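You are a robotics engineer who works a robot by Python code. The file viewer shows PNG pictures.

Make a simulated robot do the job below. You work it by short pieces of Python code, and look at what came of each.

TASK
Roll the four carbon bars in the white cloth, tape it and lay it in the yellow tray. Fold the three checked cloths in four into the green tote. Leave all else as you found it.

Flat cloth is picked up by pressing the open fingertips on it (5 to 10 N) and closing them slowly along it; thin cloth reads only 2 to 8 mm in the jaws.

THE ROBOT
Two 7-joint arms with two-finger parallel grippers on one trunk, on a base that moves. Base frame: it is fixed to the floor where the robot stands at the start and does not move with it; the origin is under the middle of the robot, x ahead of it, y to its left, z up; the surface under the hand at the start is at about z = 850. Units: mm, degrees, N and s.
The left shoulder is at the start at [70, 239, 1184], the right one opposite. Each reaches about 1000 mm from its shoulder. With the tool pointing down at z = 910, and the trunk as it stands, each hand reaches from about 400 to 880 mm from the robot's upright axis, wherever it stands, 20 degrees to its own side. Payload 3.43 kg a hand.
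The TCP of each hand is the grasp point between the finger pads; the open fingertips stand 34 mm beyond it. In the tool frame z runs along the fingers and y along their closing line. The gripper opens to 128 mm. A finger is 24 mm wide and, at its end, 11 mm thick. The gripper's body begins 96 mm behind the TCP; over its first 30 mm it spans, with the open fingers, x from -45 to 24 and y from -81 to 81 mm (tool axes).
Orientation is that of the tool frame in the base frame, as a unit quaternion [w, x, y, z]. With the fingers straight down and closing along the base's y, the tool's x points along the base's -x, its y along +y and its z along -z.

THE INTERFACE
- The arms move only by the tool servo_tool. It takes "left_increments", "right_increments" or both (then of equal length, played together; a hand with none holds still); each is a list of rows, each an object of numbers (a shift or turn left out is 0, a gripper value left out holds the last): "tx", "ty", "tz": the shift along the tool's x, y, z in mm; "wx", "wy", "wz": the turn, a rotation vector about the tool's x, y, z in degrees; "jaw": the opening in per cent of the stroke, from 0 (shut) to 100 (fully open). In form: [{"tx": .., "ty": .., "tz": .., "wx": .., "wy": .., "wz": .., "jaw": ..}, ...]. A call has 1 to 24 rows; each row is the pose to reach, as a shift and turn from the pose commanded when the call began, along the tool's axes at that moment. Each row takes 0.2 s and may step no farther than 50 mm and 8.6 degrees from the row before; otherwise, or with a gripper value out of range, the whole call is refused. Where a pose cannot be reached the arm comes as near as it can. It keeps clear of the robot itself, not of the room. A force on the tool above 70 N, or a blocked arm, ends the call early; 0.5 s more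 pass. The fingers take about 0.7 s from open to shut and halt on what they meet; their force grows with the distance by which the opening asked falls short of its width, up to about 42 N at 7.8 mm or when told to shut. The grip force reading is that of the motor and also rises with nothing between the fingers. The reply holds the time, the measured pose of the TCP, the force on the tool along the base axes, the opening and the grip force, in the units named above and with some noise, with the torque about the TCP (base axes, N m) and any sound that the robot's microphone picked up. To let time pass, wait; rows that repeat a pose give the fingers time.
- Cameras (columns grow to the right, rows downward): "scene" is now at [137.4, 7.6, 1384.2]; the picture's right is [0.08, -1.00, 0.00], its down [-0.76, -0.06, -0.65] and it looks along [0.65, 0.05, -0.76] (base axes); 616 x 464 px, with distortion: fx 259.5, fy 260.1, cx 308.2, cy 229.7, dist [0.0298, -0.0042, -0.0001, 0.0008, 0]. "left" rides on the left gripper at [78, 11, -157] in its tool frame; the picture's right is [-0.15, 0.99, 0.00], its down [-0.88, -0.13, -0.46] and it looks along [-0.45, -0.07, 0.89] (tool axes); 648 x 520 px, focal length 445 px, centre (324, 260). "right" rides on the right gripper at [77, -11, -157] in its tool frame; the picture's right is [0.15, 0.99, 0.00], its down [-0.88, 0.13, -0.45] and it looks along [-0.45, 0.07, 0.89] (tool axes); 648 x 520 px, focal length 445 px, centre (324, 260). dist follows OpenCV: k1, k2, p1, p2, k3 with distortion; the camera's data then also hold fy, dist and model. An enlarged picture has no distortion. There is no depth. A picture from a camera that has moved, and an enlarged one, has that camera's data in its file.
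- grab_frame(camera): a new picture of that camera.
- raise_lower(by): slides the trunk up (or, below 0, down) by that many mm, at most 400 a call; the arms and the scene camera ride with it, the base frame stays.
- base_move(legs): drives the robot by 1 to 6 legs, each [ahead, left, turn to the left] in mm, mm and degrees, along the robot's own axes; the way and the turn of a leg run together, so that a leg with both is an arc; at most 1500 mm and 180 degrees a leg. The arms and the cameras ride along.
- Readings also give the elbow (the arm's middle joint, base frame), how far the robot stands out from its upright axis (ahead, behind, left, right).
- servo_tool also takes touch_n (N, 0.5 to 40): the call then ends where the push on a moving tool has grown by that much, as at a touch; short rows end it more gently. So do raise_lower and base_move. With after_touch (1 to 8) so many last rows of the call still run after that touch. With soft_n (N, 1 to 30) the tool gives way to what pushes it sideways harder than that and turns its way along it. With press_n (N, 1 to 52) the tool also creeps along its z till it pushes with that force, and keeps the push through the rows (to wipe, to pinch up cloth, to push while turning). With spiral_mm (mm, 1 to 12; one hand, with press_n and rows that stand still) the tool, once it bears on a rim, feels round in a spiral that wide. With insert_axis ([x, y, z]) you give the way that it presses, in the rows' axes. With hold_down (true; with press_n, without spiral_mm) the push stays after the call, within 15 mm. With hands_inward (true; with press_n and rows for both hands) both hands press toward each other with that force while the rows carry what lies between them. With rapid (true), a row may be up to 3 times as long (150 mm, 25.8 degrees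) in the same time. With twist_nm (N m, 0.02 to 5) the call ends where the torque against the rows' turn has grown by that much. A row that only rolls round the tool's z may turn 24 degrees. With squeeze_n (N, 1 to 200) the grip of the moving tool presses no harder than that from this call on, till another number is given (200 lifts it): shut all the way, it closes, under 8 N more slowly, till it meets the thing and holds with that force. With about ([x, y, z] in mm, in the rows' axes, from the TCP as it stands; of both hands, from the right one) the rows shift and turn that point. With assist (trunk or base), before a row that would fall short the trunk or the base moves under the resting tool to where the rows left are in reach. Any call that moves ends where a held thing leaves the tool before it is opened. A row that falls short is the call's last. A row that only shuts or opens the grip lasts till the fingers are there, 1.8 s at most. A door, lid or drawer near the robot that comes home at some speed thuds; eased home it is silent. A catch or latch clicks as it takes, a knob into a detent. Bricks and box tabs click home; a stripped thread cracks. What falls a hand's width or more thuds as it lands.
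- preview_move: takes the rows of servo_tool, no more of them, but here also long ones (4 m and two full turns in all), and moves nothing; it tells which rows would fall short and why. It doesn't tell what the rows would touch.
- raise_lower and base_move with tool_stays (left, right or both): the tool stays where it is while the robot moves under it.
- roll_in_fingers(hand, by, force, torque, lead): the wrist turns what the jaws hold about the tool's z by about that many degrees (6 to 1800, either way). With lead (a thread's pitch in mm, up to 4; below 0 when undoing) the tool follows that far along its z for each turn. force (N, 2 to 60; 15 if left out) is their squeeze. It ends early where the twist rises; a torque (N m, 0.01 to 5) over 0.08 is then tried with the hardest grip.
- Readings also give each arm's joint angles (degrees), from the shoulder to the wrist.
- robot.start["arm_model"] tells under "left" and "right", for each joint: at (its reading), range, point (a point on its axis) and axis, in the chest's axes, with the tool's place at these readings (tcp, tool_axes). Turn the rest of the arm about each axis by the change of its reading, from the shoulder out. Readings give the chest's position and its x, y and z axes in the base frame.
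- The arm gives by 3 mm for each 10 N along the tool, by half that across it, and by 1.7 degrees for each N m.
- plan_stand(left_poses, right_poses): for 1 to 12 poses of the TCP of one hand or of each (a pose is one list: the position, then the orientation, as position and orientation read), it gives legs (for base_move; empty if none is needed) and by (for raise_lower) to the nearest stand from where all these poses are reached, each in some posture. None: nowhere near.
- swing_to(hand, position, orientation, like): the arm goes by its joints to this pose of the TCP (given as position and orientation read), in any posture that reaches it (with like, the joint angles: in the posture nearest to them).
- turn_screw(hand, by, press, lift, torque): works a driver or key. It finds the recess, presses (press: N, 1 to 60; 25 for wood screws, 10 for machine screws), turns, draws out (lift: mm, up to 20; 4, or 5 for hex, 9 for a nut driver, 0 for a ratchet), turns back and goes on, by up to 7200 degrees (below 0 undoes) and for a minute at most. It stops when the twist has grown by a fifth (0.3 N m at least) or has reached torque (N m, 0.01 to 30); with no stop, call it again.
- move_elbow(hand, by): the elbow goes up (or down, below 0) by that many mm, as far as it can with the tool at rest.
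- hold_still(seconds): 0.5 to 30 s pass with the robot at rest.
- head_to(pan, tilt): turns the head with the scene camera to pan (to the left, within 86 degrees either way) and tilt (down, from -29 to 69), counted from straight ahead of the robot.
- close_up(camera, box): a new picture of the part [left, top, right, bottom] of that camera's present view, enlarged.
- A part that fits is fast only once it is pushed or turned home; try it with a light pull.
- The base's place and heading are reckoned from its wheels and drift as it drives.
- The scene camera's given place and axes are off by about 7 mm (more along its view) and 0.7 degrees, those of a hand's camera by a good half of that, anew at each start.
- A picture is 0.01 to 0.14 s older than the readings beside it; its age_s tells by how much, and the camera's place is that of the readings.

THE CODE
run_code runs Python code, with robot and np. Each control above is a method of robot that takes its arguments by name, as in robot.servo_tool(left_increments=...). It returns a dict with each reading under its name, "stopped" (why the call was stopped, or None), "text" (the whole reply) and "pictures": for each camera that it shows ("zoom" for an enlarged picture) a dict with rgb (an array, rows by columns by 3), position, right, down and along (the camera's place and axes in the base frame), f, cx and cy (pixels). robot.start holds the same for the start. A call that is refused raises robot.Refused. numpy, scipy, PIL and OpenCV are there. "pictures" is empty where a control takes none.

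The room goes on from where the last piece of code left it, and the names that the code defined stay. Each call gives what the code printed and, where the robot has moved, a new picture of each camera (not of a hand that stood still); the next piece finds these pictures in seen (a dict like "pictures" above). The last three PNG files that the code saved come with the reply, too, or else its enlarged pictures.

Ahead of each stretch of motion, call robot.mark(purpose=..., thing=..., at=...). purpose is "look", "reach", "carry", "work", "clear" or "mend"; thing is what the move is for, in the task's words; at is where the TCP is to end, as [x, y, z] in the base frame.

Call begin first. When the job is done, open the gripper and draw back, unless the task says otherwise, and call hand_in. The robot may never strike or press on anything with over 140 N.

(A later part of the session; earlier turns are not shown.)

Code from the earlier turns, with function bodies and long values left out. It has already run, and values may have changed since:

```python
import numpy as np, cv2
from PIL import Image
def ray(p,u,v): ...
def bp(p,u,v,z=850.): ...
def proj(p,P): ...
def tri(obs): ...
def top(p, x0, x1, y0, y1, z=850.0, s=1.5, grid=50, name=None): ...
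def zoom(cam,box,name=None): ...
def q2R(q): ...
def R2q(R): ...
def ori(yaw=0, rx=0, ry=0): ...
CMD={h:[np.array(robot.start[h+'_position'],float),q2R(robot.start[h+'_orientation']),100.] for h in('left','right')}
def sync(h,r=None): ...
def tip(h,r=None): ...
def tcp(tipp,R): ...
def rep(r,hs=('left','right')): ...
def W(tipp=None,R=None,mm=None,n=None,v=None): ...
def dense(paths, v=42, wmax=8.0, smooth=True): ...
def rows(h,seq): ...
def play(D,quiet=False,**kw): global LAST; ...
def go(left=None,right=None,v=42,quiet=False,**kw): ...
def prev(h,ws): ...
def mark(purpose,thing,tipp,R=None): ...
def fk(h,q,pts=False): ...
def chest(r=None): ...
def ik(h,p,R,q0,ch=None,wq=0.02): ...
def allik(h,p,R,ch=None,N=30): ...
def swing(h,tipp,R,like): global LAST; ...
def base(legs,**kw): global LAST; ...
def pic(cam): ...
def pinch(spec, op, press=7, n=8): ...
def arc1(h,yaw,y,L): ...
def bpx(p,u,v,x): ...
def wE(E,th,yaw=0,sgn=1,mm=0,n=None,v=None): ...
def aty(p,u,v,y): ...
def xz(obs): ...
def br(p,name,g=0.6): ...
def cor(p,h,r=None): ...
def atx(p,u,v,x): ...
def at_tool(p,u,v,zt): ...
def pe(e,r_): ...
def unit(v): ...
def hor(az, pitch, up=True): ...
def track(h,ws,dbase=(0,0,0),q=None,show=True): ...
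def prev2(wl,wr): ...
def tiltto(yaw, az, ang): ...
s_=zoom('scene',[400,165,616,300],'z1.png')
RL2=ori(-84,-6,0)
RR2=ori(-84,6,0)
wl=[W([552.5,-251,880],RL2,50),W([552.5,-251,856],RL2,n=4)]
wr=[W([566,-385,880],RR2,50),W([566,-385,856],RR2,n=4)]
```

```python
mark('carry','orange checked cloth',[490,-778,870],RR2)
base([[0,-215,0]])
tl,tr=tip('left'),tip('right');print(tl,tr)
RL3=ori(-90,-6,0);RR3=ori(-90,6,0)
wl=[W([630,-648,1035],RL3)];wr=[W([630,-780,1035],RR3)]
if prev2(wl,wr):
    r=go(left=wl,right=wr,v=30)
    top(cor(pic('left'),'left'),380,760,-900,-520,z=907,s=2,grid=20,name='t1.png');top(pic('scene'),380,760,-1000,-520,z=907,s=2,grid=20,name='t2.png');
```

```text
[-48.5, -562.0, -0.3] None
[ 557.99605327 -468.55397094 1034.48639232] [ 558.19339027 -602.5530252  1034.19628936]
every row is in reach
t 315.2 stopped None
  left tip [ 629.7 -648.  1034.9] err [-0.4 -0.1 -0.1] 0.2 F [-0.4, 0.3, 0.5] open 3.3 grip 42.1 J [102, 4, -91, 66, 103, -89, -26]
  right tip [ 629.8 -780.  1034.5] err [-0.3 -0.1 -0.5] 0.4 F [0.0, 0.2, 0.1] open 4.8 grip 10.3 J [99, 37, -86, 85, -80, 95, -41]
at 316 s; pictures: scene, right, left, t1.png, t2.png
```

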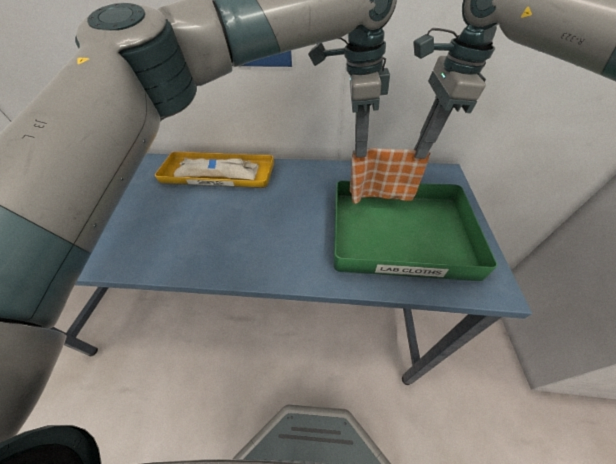

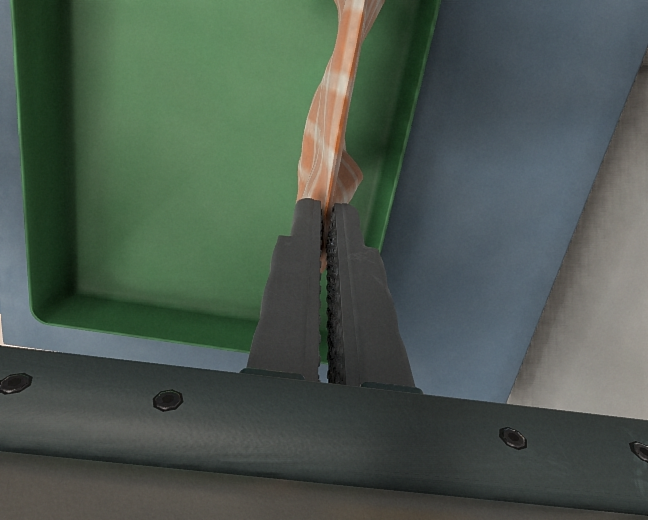

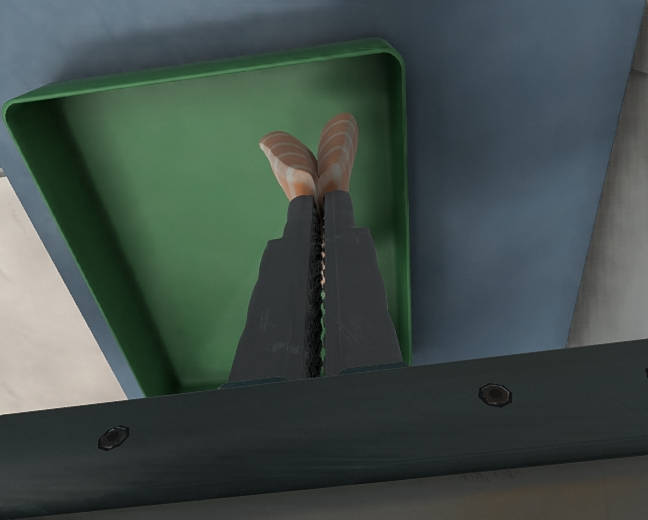

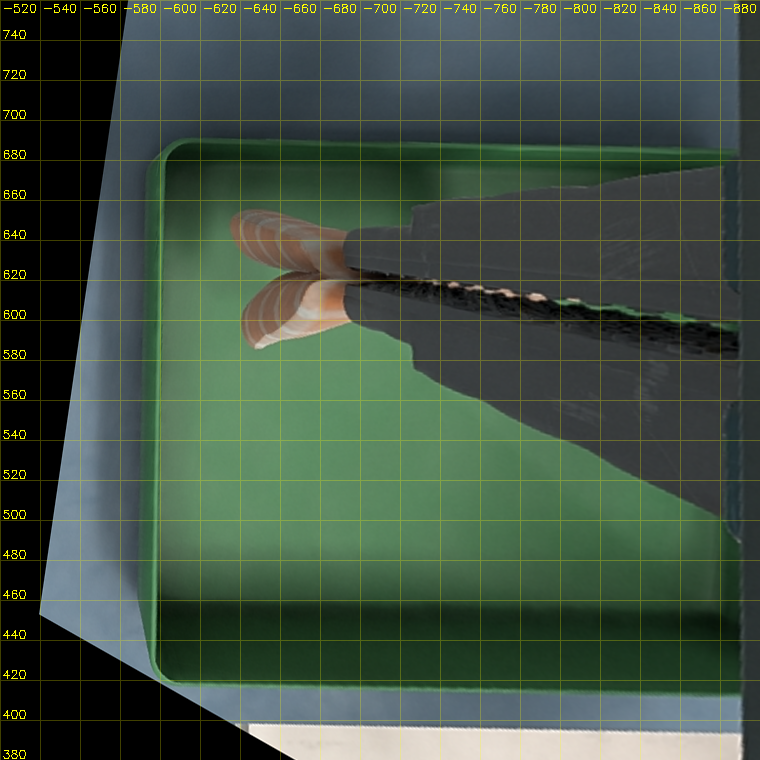

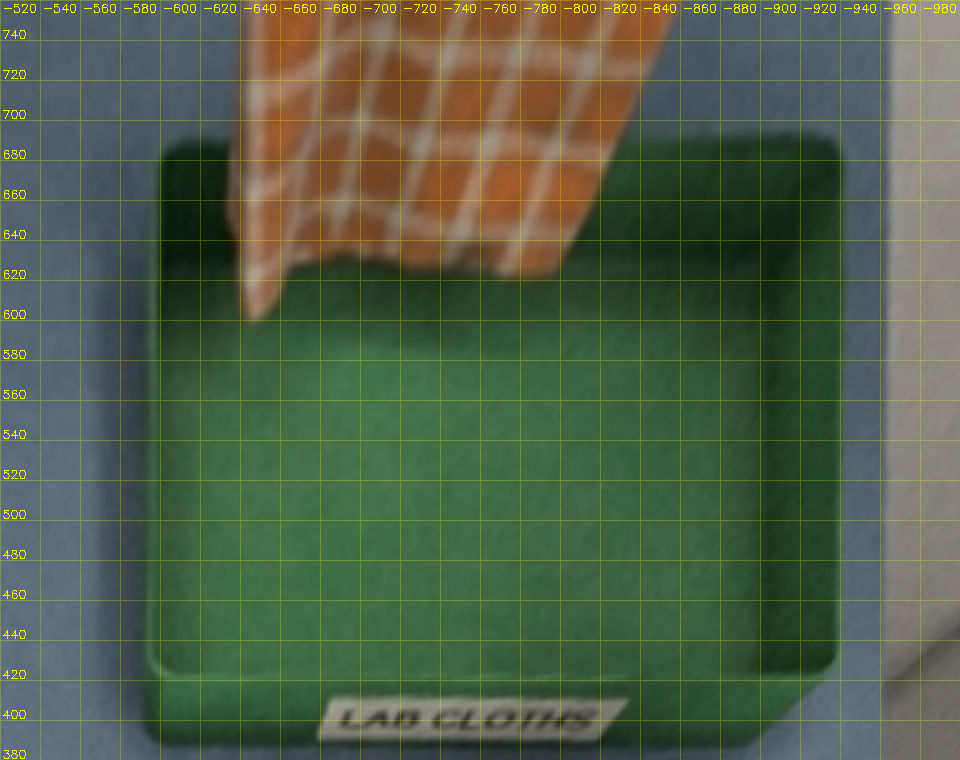

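```python
def lay(xz_,yl,yr,t=6):
    wl=[W([x,yl,z],ori(-90,-t,th)) for x,z,th in xz_];wr=[W([x,yr,z],ori(-90,t,th)) for x,z,th in xz_]
    return wl,wr
wl,wr=lay([(655,985,0),(625,962,0),(560,928,-8),(505,890,-16),(478,868,-20)],-642,-774)
if prev2(wl,wr):
    r=go(left=wl,right=wr,v=22)
    zoom('scene',[320,170,500,290],'z1.png')
```

```text
every row is in reach
t 320.8 stopped None
  left tip [ 477.5 -642.4  868.3] err [-0.4 -0.5  0.3] 0.3 F [-0.4, 0.1, 0.8] open 3.3 grip 41.8 J [94, 8, -105, 116, 66, -77, 24]
  right tip [ 478.3 -773.6  867.8] err [ 0.3  0.3 -0.2] 0.3 F [0.2, -0.2, 1.0] open 4.8 grip 10.5 J [84, 53, -94, 135, -119, 77, -6]
at 321 s; pictures: scene, right, left, z1.png
```

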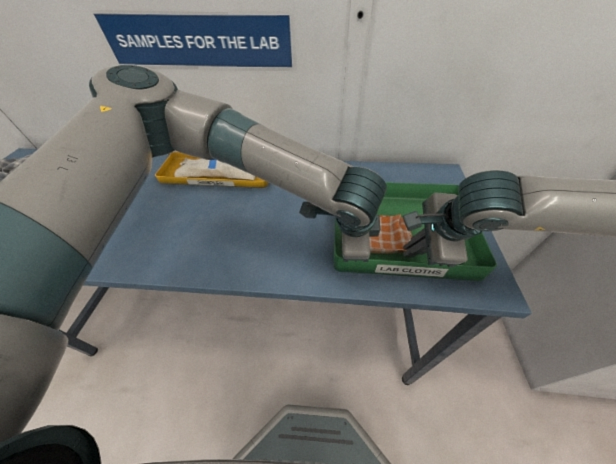

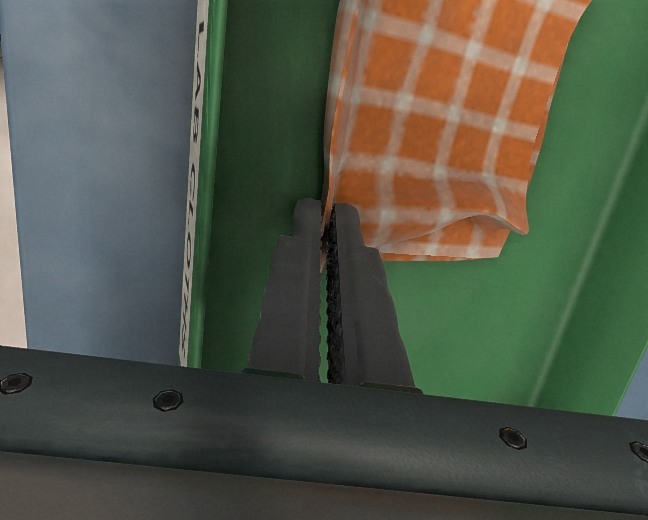

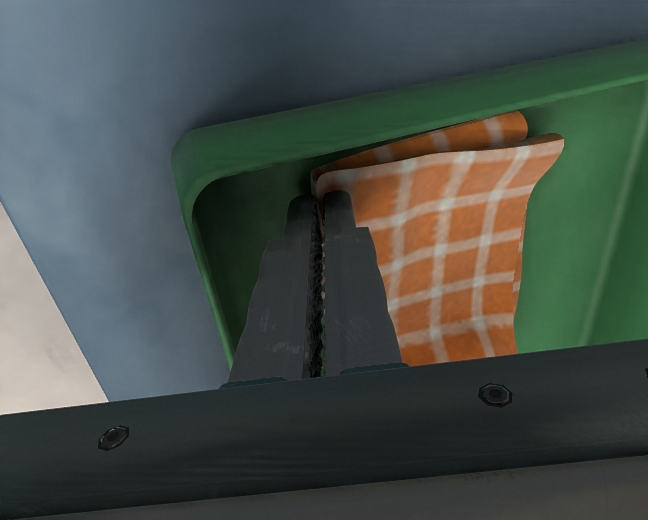

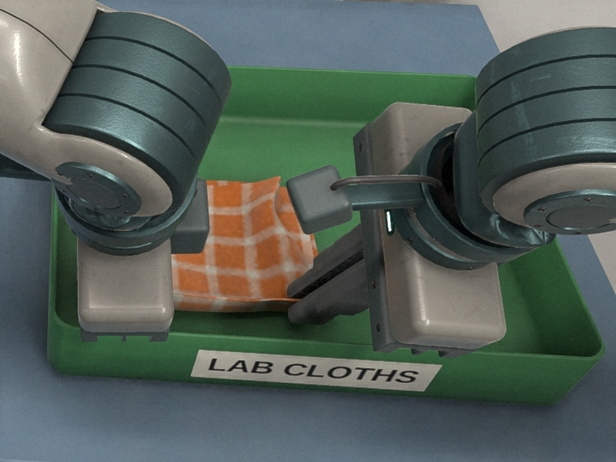

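```python
def out(h,dz=110,side=0,op=18):
    p=CMD[h][0]+CMD[h][1].apply([0,0,34]);R=CMD[h][1];z=R.apply([0,0,1])
    return [W(p+[-4,0,0],R,op,n=3),W(p+[-8,0,0]-z*35,R,v=20),W(p+[5,side,dz],ori(-80),30)]
mark('clear','orange checked cloth',[483,-800,980],ori(-80))
r=go(left=out('left',112,45),right=out('right',112,-25))
zoom('scene',[320,170,500,290],'z1.png');
```

```text
t 323.8 stopped None
  left tip [ 483.2 -597.4  979.9] err [ 0.3 -0.4 -0.1] 0.1 F [-0.9, 0.6, 0.2] open 30.3 grip 0.1 J [102, 13, -94, 103, 100, -86, 9]
  right tip [ 483.4 -797.9  979.5] err [ 0.3  1.  -0.5] 0.3 F [-0.1, 0.0, -0.1] open 30.0 grip 0.0 J [99, 48, -91, 118, -83, 92, -31]
at 324 s; pictures: scene, right, left, z1.png
```

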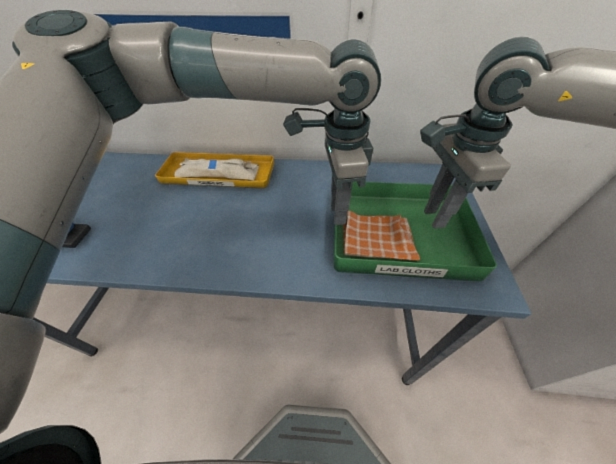

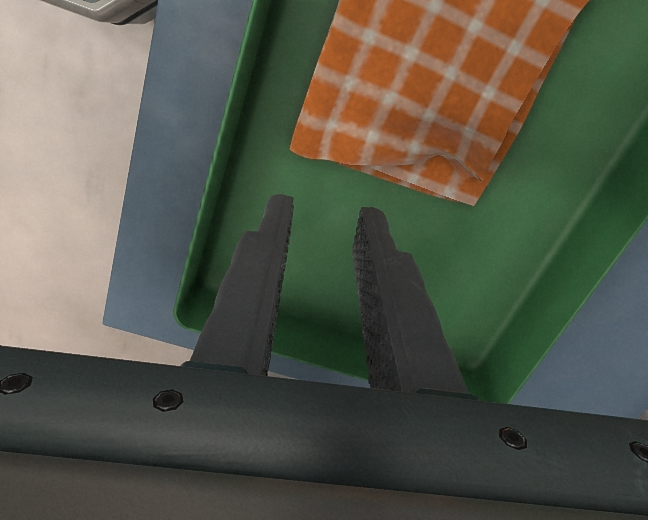

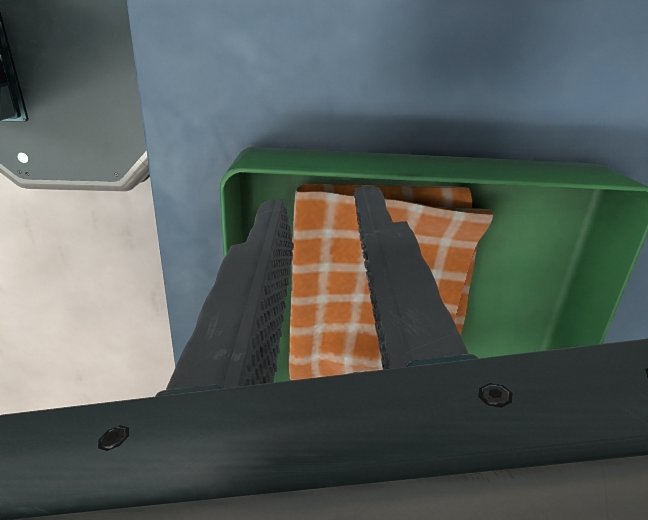

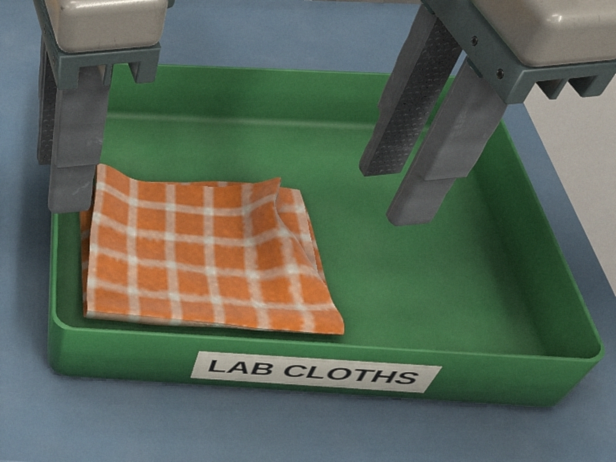

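```python
mark('reach','red checked cloth',[428,290,851],ori(35))
base([[-35,410,0]])
wl=[W([470,-40,1000],ori(-45),40),W([440,180,1000],ori(5)),W([440,295,945],ori(33))]
r=go(left=wl)
Lc=cor(pic('left'),'left');top(Lc,360,620,160,450,z=852,s=2.6,grid=20,name='t1.png');zoom('scene',[100,180,230,275],'z2.png');
```

```text
[-78.6, -146.9, -0.2] None
t 331.1 stopped None
  left tip [439.5 297.2 944.7] err [-0.7  2.3 -0.3] 0.3 F [-0.3, 0.8, 0.6] open 38.5 grip 0.0 J [106, 72, -105, 112, 95, -88, 72]
at 331 s; pictures: scene, right, left, t1.png, z2.png
```

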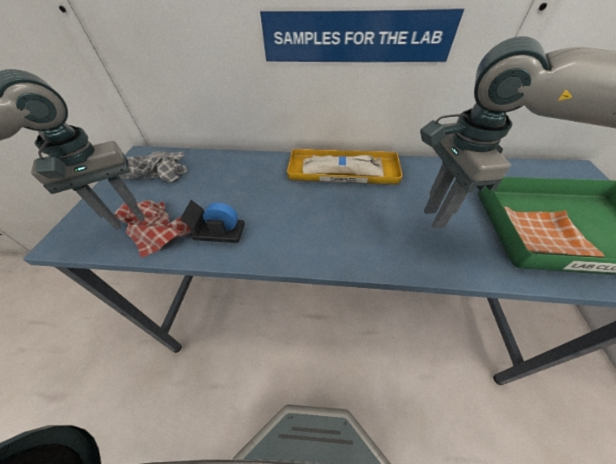

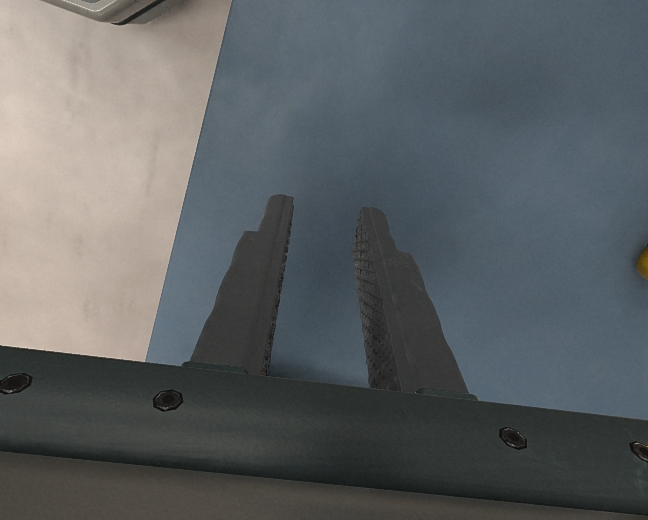

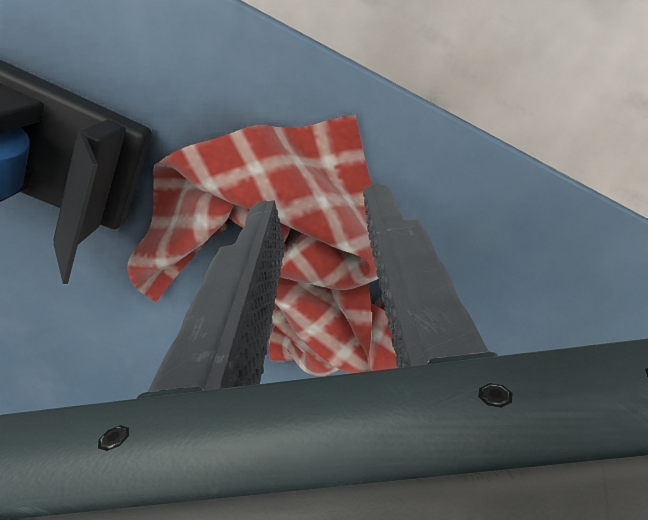

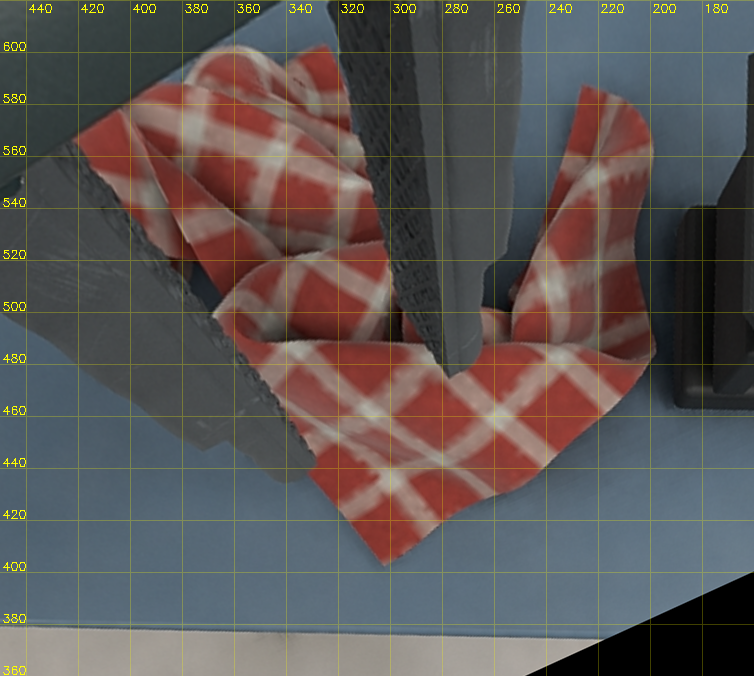

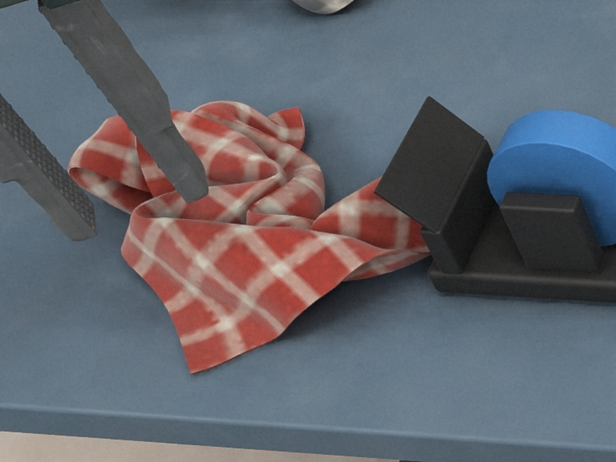

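```python
def dirv(az): return np.array([np.cos(np.radians(az)),np.sin(np.radians(az)),0])
c=np.array([402.5,302,851.]);aa=dirv(-56);bb=dirv(34);Ro=ori(34)
pc=c+aa*29+bb*8+[0.7,-2.3,0]
go(left=[W([pc[0],pc[1],885],Ro,40),W([pc[0],pc[1],854],Ro,n=4)])
r=pinch({'left':aa*10},40,n=9)
zoom('left',[180,80,480,320],'z1.png');
```

```text
t 332.8 stopped None
  left tip [425.9 281.7 853.5] err [-0.1  1.7 -0.5] 0.2 F [-0.6, 0.7, 1.3] open 38.5 grip 0.1 J [97, 71, -109, 114, 87, -78, 78]
t 335.8 stopped None
  left tip [431.4 273.8 852.3] err [-0.2  2.1 -1.7] 0.3 F [-1.2, 1.8, 7.2] open 0.7 grip 0.0 J [96, 70, -108, 114, 87, -77, 79]
at 336 s; pictures: scene, left, z1.png
```

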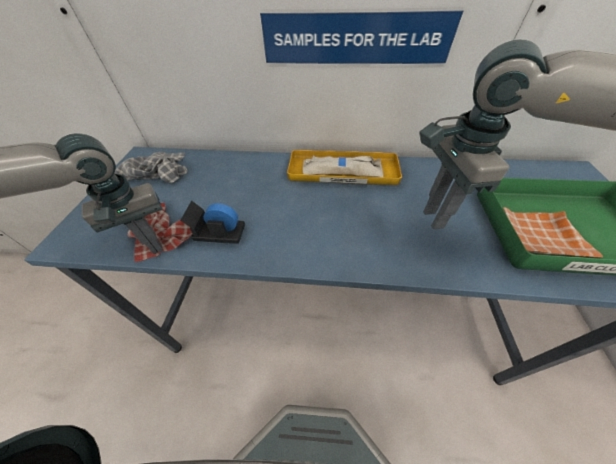

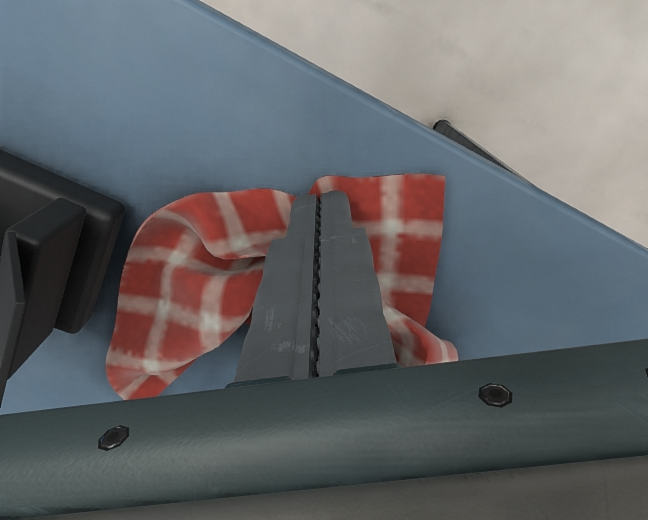

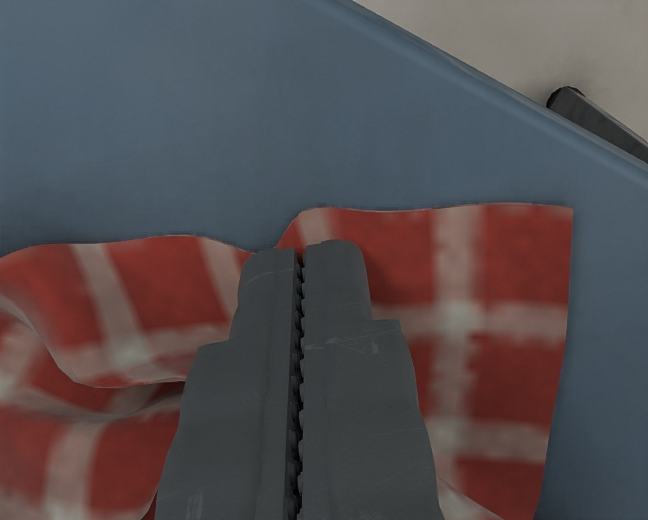

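```python
Lc=cor(seen['left'],'left')
c=bp(Lc,445,176,z=851.5);e2=bp(Lc,360,178,z=851.5)-c;e1=bp(Lc,432,300,z=851.5)-c
az2=np.degrees(np.arctan2(e2[1],e2[0]));print(c.round(1),np.degrees(np.arctan2(e1[1],e1[0])),az2)
aa=dirv(az2);bb=dirv(az2+90);Ro=ori(az2+90)
pc=c+aa*27+bb*8;t=tip('left')
mark('mend','red checked cloth',pc,Ro)
go(left=[W(t+[0,0,18],None,10,n=2),W([pc[0],pc[1],872],Ro,38,n=2),W([pc[0],pc[1],854.5],Ro,n=3)])
zoom('left',[180,80,480,320],'z1.png');
```

```text
[389.5 314.6 851.5] 27.022439638918584 -62.78709218157924
t 337.6 stopped None
  left tip [408.8 294.  852. ] err [-0.3 -0.2 -2.5] 0.3 F [-0.2, 0.4, 1.3] open 38.5 grip 0.2 J [96, 74, -108, 116, 86, -78, 70]
at 338 s; pictures: scene, left, z1.png
```

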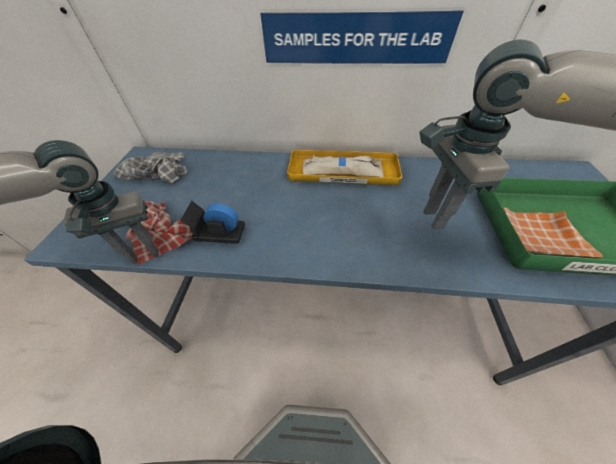

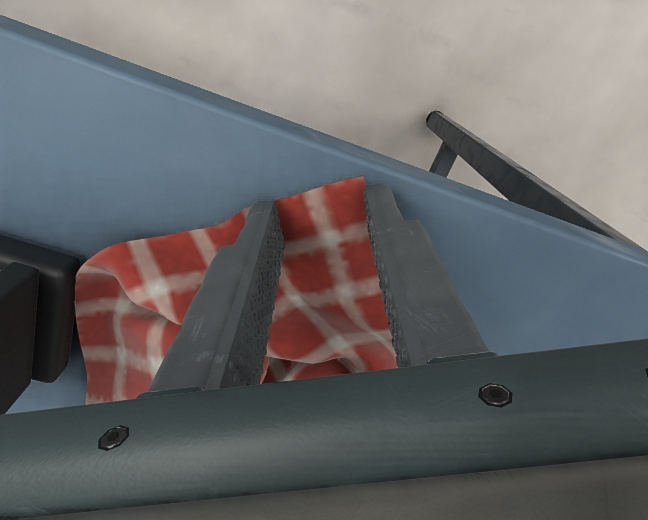

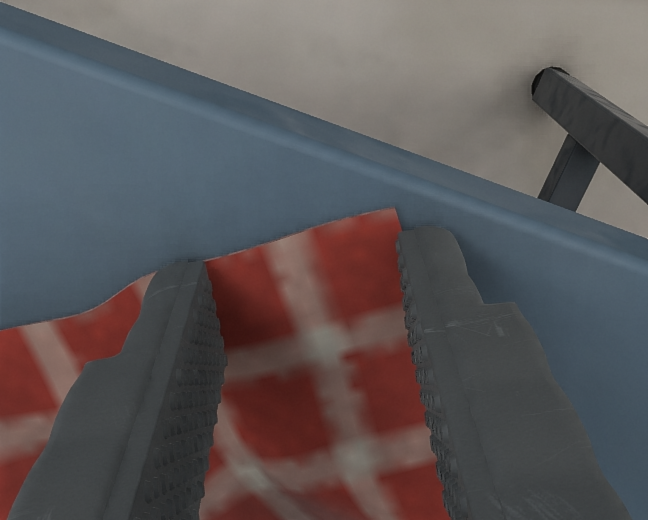

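```python
t=CMD['left'][0]+CMD['left'][1].apply([0,0,34])
go(left=[W(t+[0,0,4],n=1),W(t+aa*9+[0,0,4],n=1),W(t+aa*9,n=1)],quiet=True)
r=pinch({'left':aa*6},38,n=9,press=8)
zoom('left',[180,80,480,320],'z1.png');
```

```text
t 343.7 stopped None
  left tip [415.2 281.5 853.2] err [-0.6  0.4 -1.3] 0.4 F [-2.3, 1.1, 8.6] open 2.2 grip 42.3 J [95, 72, -107, 116, 86, -79, 72]
at 344 s; pictures: scene, left, z1.png
```

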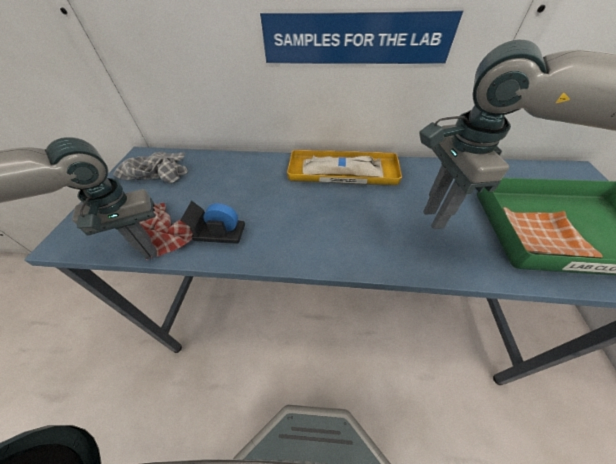

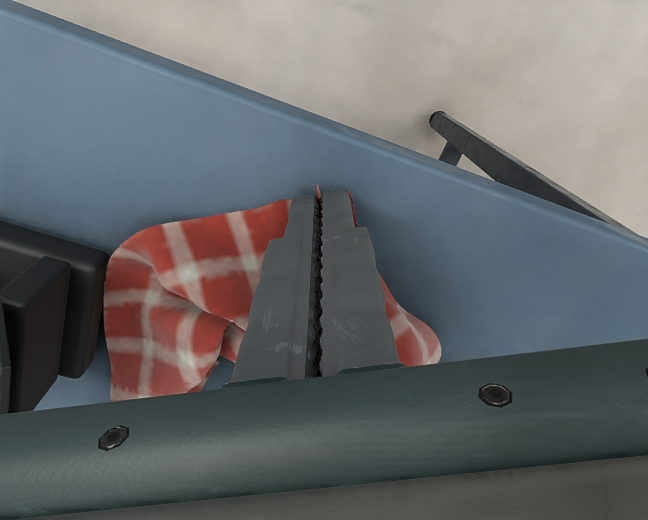

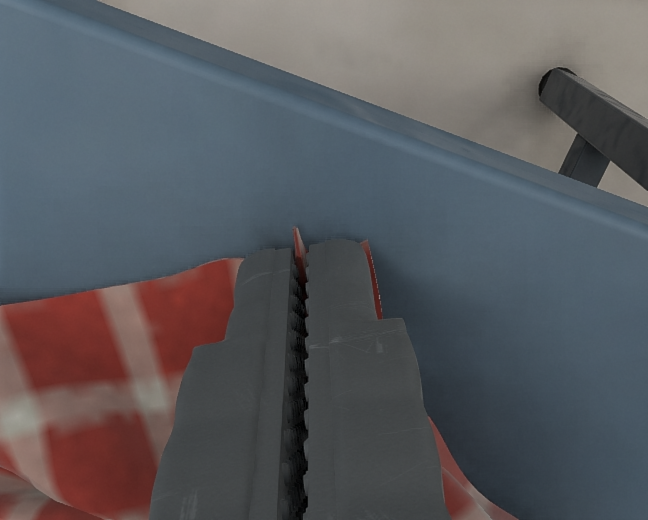

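```python
wl=[W([425,290,900],Ro,0,v=30),W([475,325,1020],ori(30,0,-8)),W([520,325,1200],ori(35,0,-20)),W([575,290,1325],ori(42,0,-25)),W([600,20,1325],ori(60,0,-22)),W([590,-150,1290],ori(68,0,-18))]
wr=[None,None,None,None,W([490,-360,1010],ori(-100,15,0),36),W([520,-330,1030],hor(60,55))]
if prev2(wl,wr):
    mark('carry','red checked cloth',wl[-1]['p'],wl[-1]['R'])
    r=go(left=wl,right=wr,v=36)
```

```text
every row is in reach
t 352.5 stopped None
  left tip [ 589.2 -148.8 1290.4] err [-1.1  1.3  0.4] 0.5 F [-0.7, 0.4, 0.0] open 2.2 grip 41.3 J [124, 10, -88, 70, 103, -99, 130]
  right tip [ 519.  -328.7 1030.7] err [-0.9  1.3  0.7] 0.1 F [0.8, -0.3, -0.5] open 35.9 grip 0.0 J [92, 58, -82, 118, -85, 64, 0]
at 353 s; pictures: scene, right, left
```

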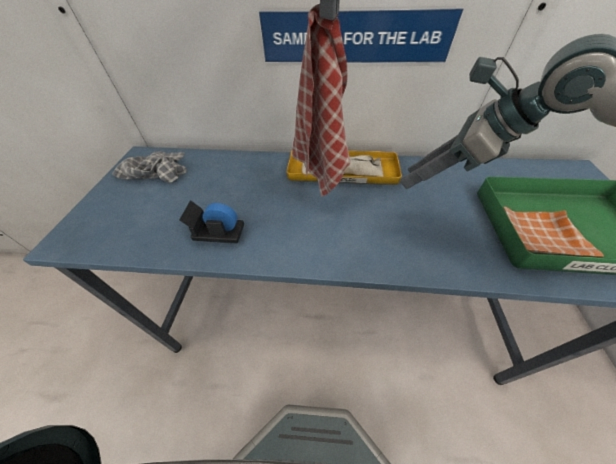

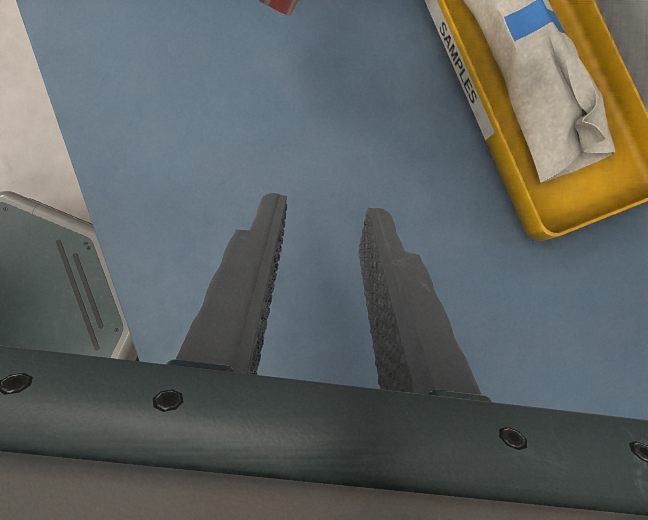

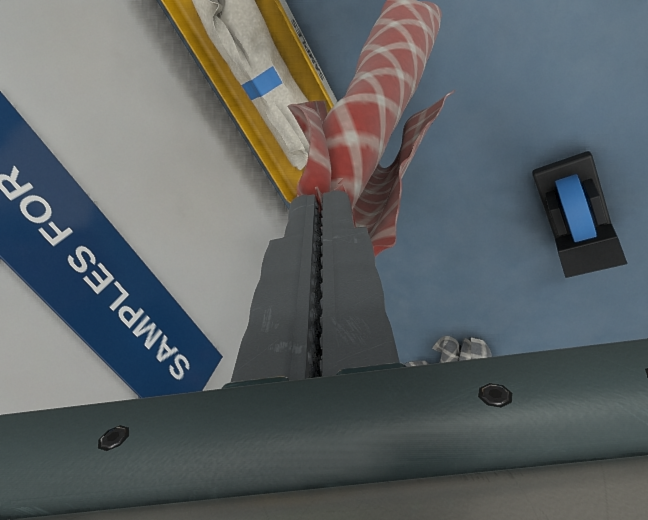

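```python
s_=zoom('scene',[240,0,410,205],'z1.png');s2=zoom('scene',[275,95,375,200],'z2.png');a=cor(zoom('left',[250,20,510,270],'z3.png'),'left')
```

```text
at 356 s; pictures: z1.png, z2.png, z3.png
```

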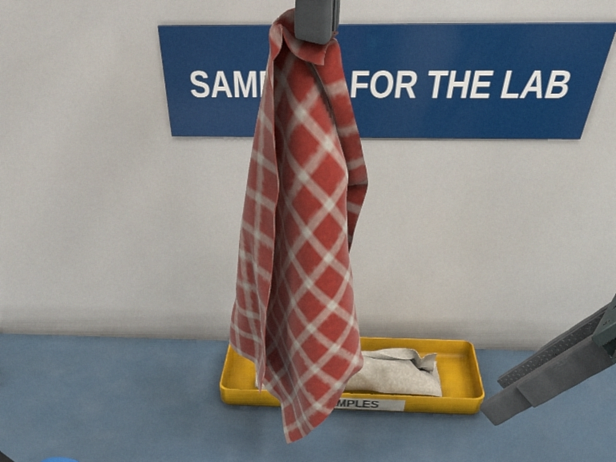

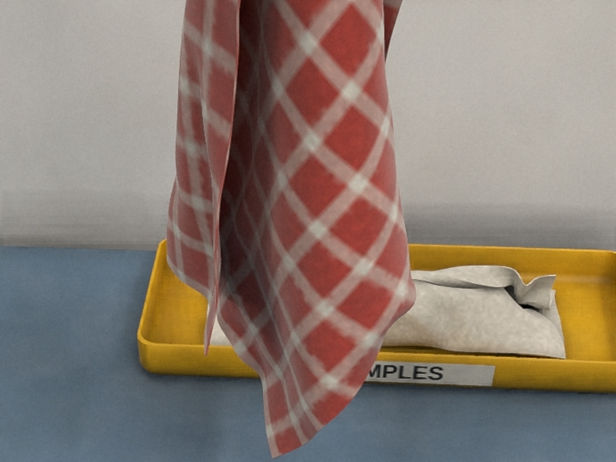

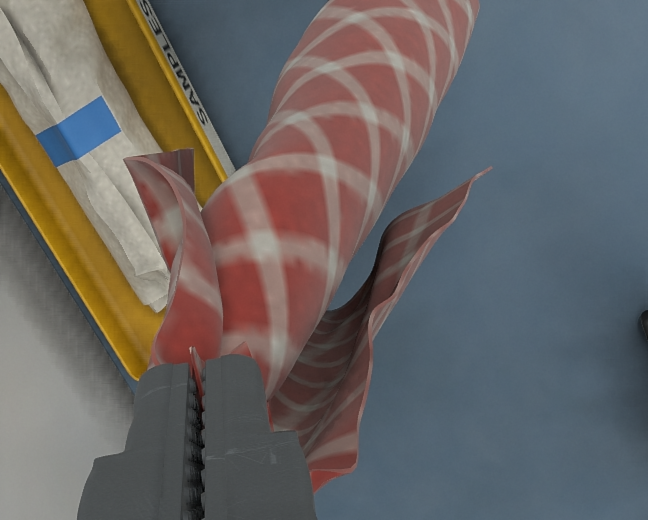

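```python
print('e1 corner',tri([(s2,206,355),(a,492,167)]))
print('e1 edge mid',tri([(s2,217,200),(a,458,208)]))
print('e1 fold',tri([(s2,170,268),(a,385,232)]))
print('e2 kink',tri([(s_,368,185),(a,175,205)]))
for zz in(1020,1040,1060,1080): print(zz,'e2 corner',bp(a,124,158,z=zz).round(),proj(s_,bp(a,124,158,z=zz)).round(),'other',bp(a,194,150,z=zz).round(),proj(s_,bp(a,194,150,z=zz)).round())
print(tip('left'))
zoom('left',[270,80,360,200],'z3.png');zoom('scene',[310,40,380,130],'z2.png');
```

```text
e1 corner (array([554.5, -94.5, 997.2]), [1.2, 1.2])
e1 edge mid (array([ 560.3, -104.3, 1084.7]), [4.6, 4.6])
e1 fold (array([ 610.8,  -80. , 1009.2]), [12.1, 12.1])
e2 kink (array([ 618.5, -182.3, 1180.5]), [7.1, 7.1])
1020 e2 corner [ 706. -185. 1020.] [345. 301.] other [ 671. -171. 1020.] [333. 317.]
1040 e2 corner [ 696. -186. 1040.] [348. 289.] other [ 663. -173. 1040.] [336. 304.]
1060 e2 corner [ 686. -187. 1060.] [351. 277.] other [ 655. -175. 1060.] [340. 291.]
1080 e2 corner [ 676. -189. 1080.] [354. 263.] other [ 647. -177. 1080.] [343. 277.]
[ 589.15746873 -148.79799348 1290.44682553]
at 358 s; pictures: z3.png, z2.png
```

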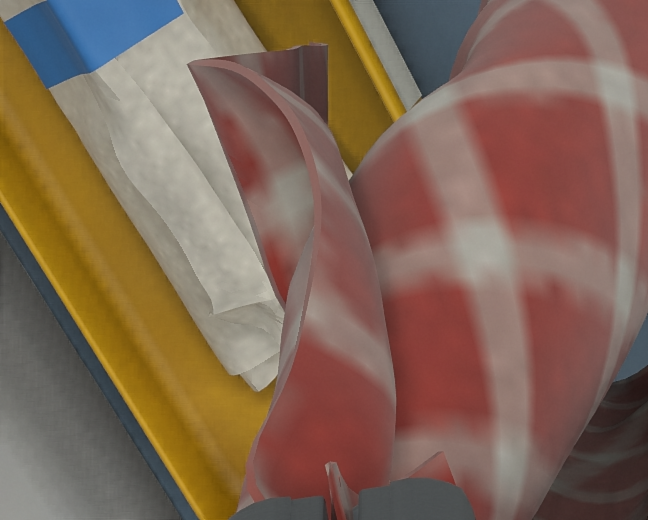

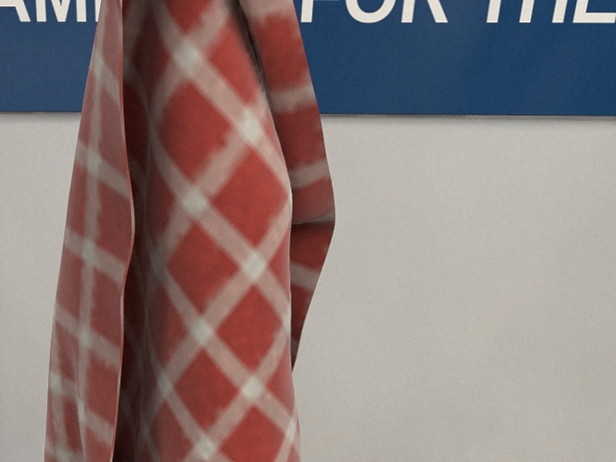

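```python
print('panel bottom',bp(a,[492,440,392],[167,198,222],z=1000).round())
Lf=cor(pic('left'),'left');Image.fromarray(Lf['rgb']).save('z1.png')
for zz in(960,1000,1040): print(zz,bp(Lf,[440,392,415],[15,2,70],z=zz).round().tolist())
print(bpx(s2,[414,275,405],[300,457,225],520).round().tolist())
```

```text
panel bottom [[ 554.  -97. 1000.]
 [ 581.  -94. 1000.]
 [ 606.  -93. 1000.]]
960 [[547.0, -171.0, 960.0], [582.0, -204.0, 960.0], [589.0, -136.0, 960.0]]
1000 [[542.0, -174.0, 1000.0], [575.0, -204.0, 1000.0], [581.0, -142.0, 1000.0]]
1040 [[538.0, -178.0, 1040.0], [568.0, -205.0, 1040.0], [573.0, -149.0, 1040.0]]
[[520.0, -196.0, 1062.0], [520.0, -133.0, 958.0], [520.0, -187.0, 1102.0]]
at 358 s; pictures: z1.png
```

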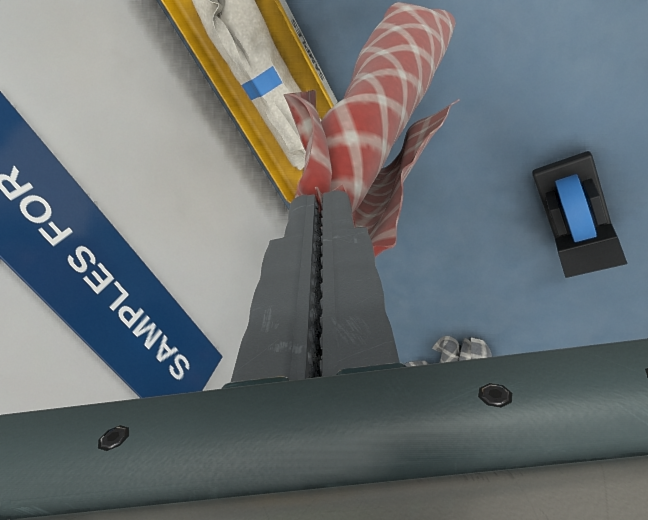

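```python
G=np.array([576,-95,1003.]);RG=hor(12,32);zg=RG.apply([0,0,1])
wr=[W([475,-230,1060],hor(35,55),36),W([485,-140,1058],hor(18,42)),W(G-zg*62,RG),W(G,RG)]
p=prev('right',wr)
if 'every row' in p['text']:
    mark('reach','red checked cloth',G,RG)
    r=go(right=wr[:3])
```

```text
right every row is in reach
t 360.8 stopped None
  right tip [ 524.2 -105.  1035.1] err [-0.4  0.9 -0.8] 0.1 F [0.9, 0.0, -0.3] open 35.9 grip 0.0 J [94, 15, -95, 131, -146, 98, 102]
at 361 s; pictures: scene, right
```

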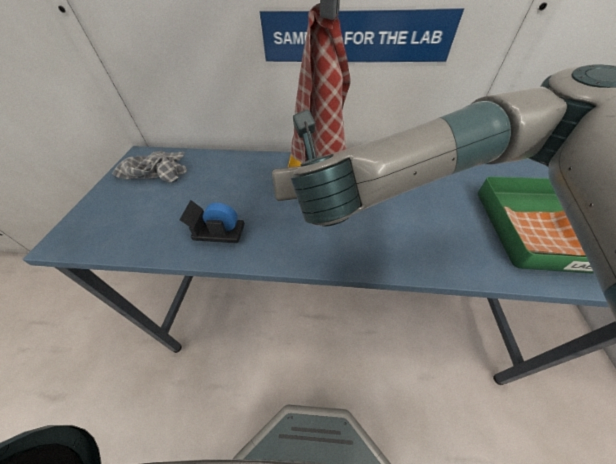

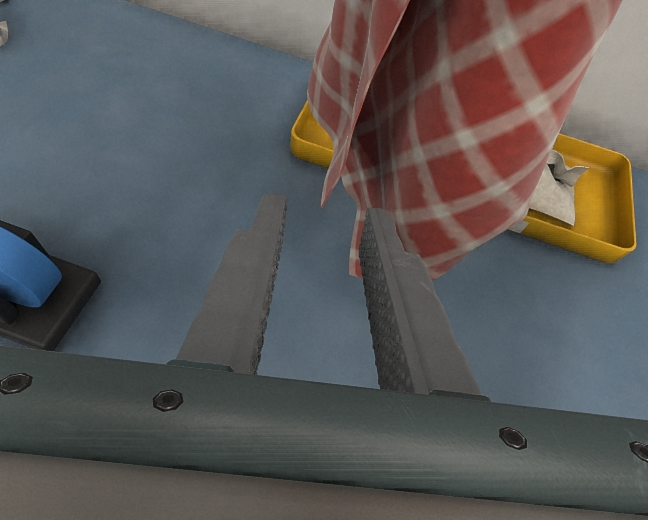

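```python
pr=pic('right'); pl=pic('left'); ps=pic('scene')
from PIL import Image
Image.fromarray(pr['rgb']).resize((1296,1040),Image.LANCZOS).save('r.png')
Image.fromarray(pl['rgb']).resize((1296,1040),Image.LANCZOS).save('l.png')
Image.fromarray(ps['rgb']).resize((1232,928),Image.LANCZOS).save('s.png')
print(tip('right'),tip('left'))
```

```text
[ 524.19654317 -105.00085991 1035.07320684] [ 589.26608979 -147.49195968 1290.34968444]
at 361 s; pictures: r.png, l.png, s.png
```

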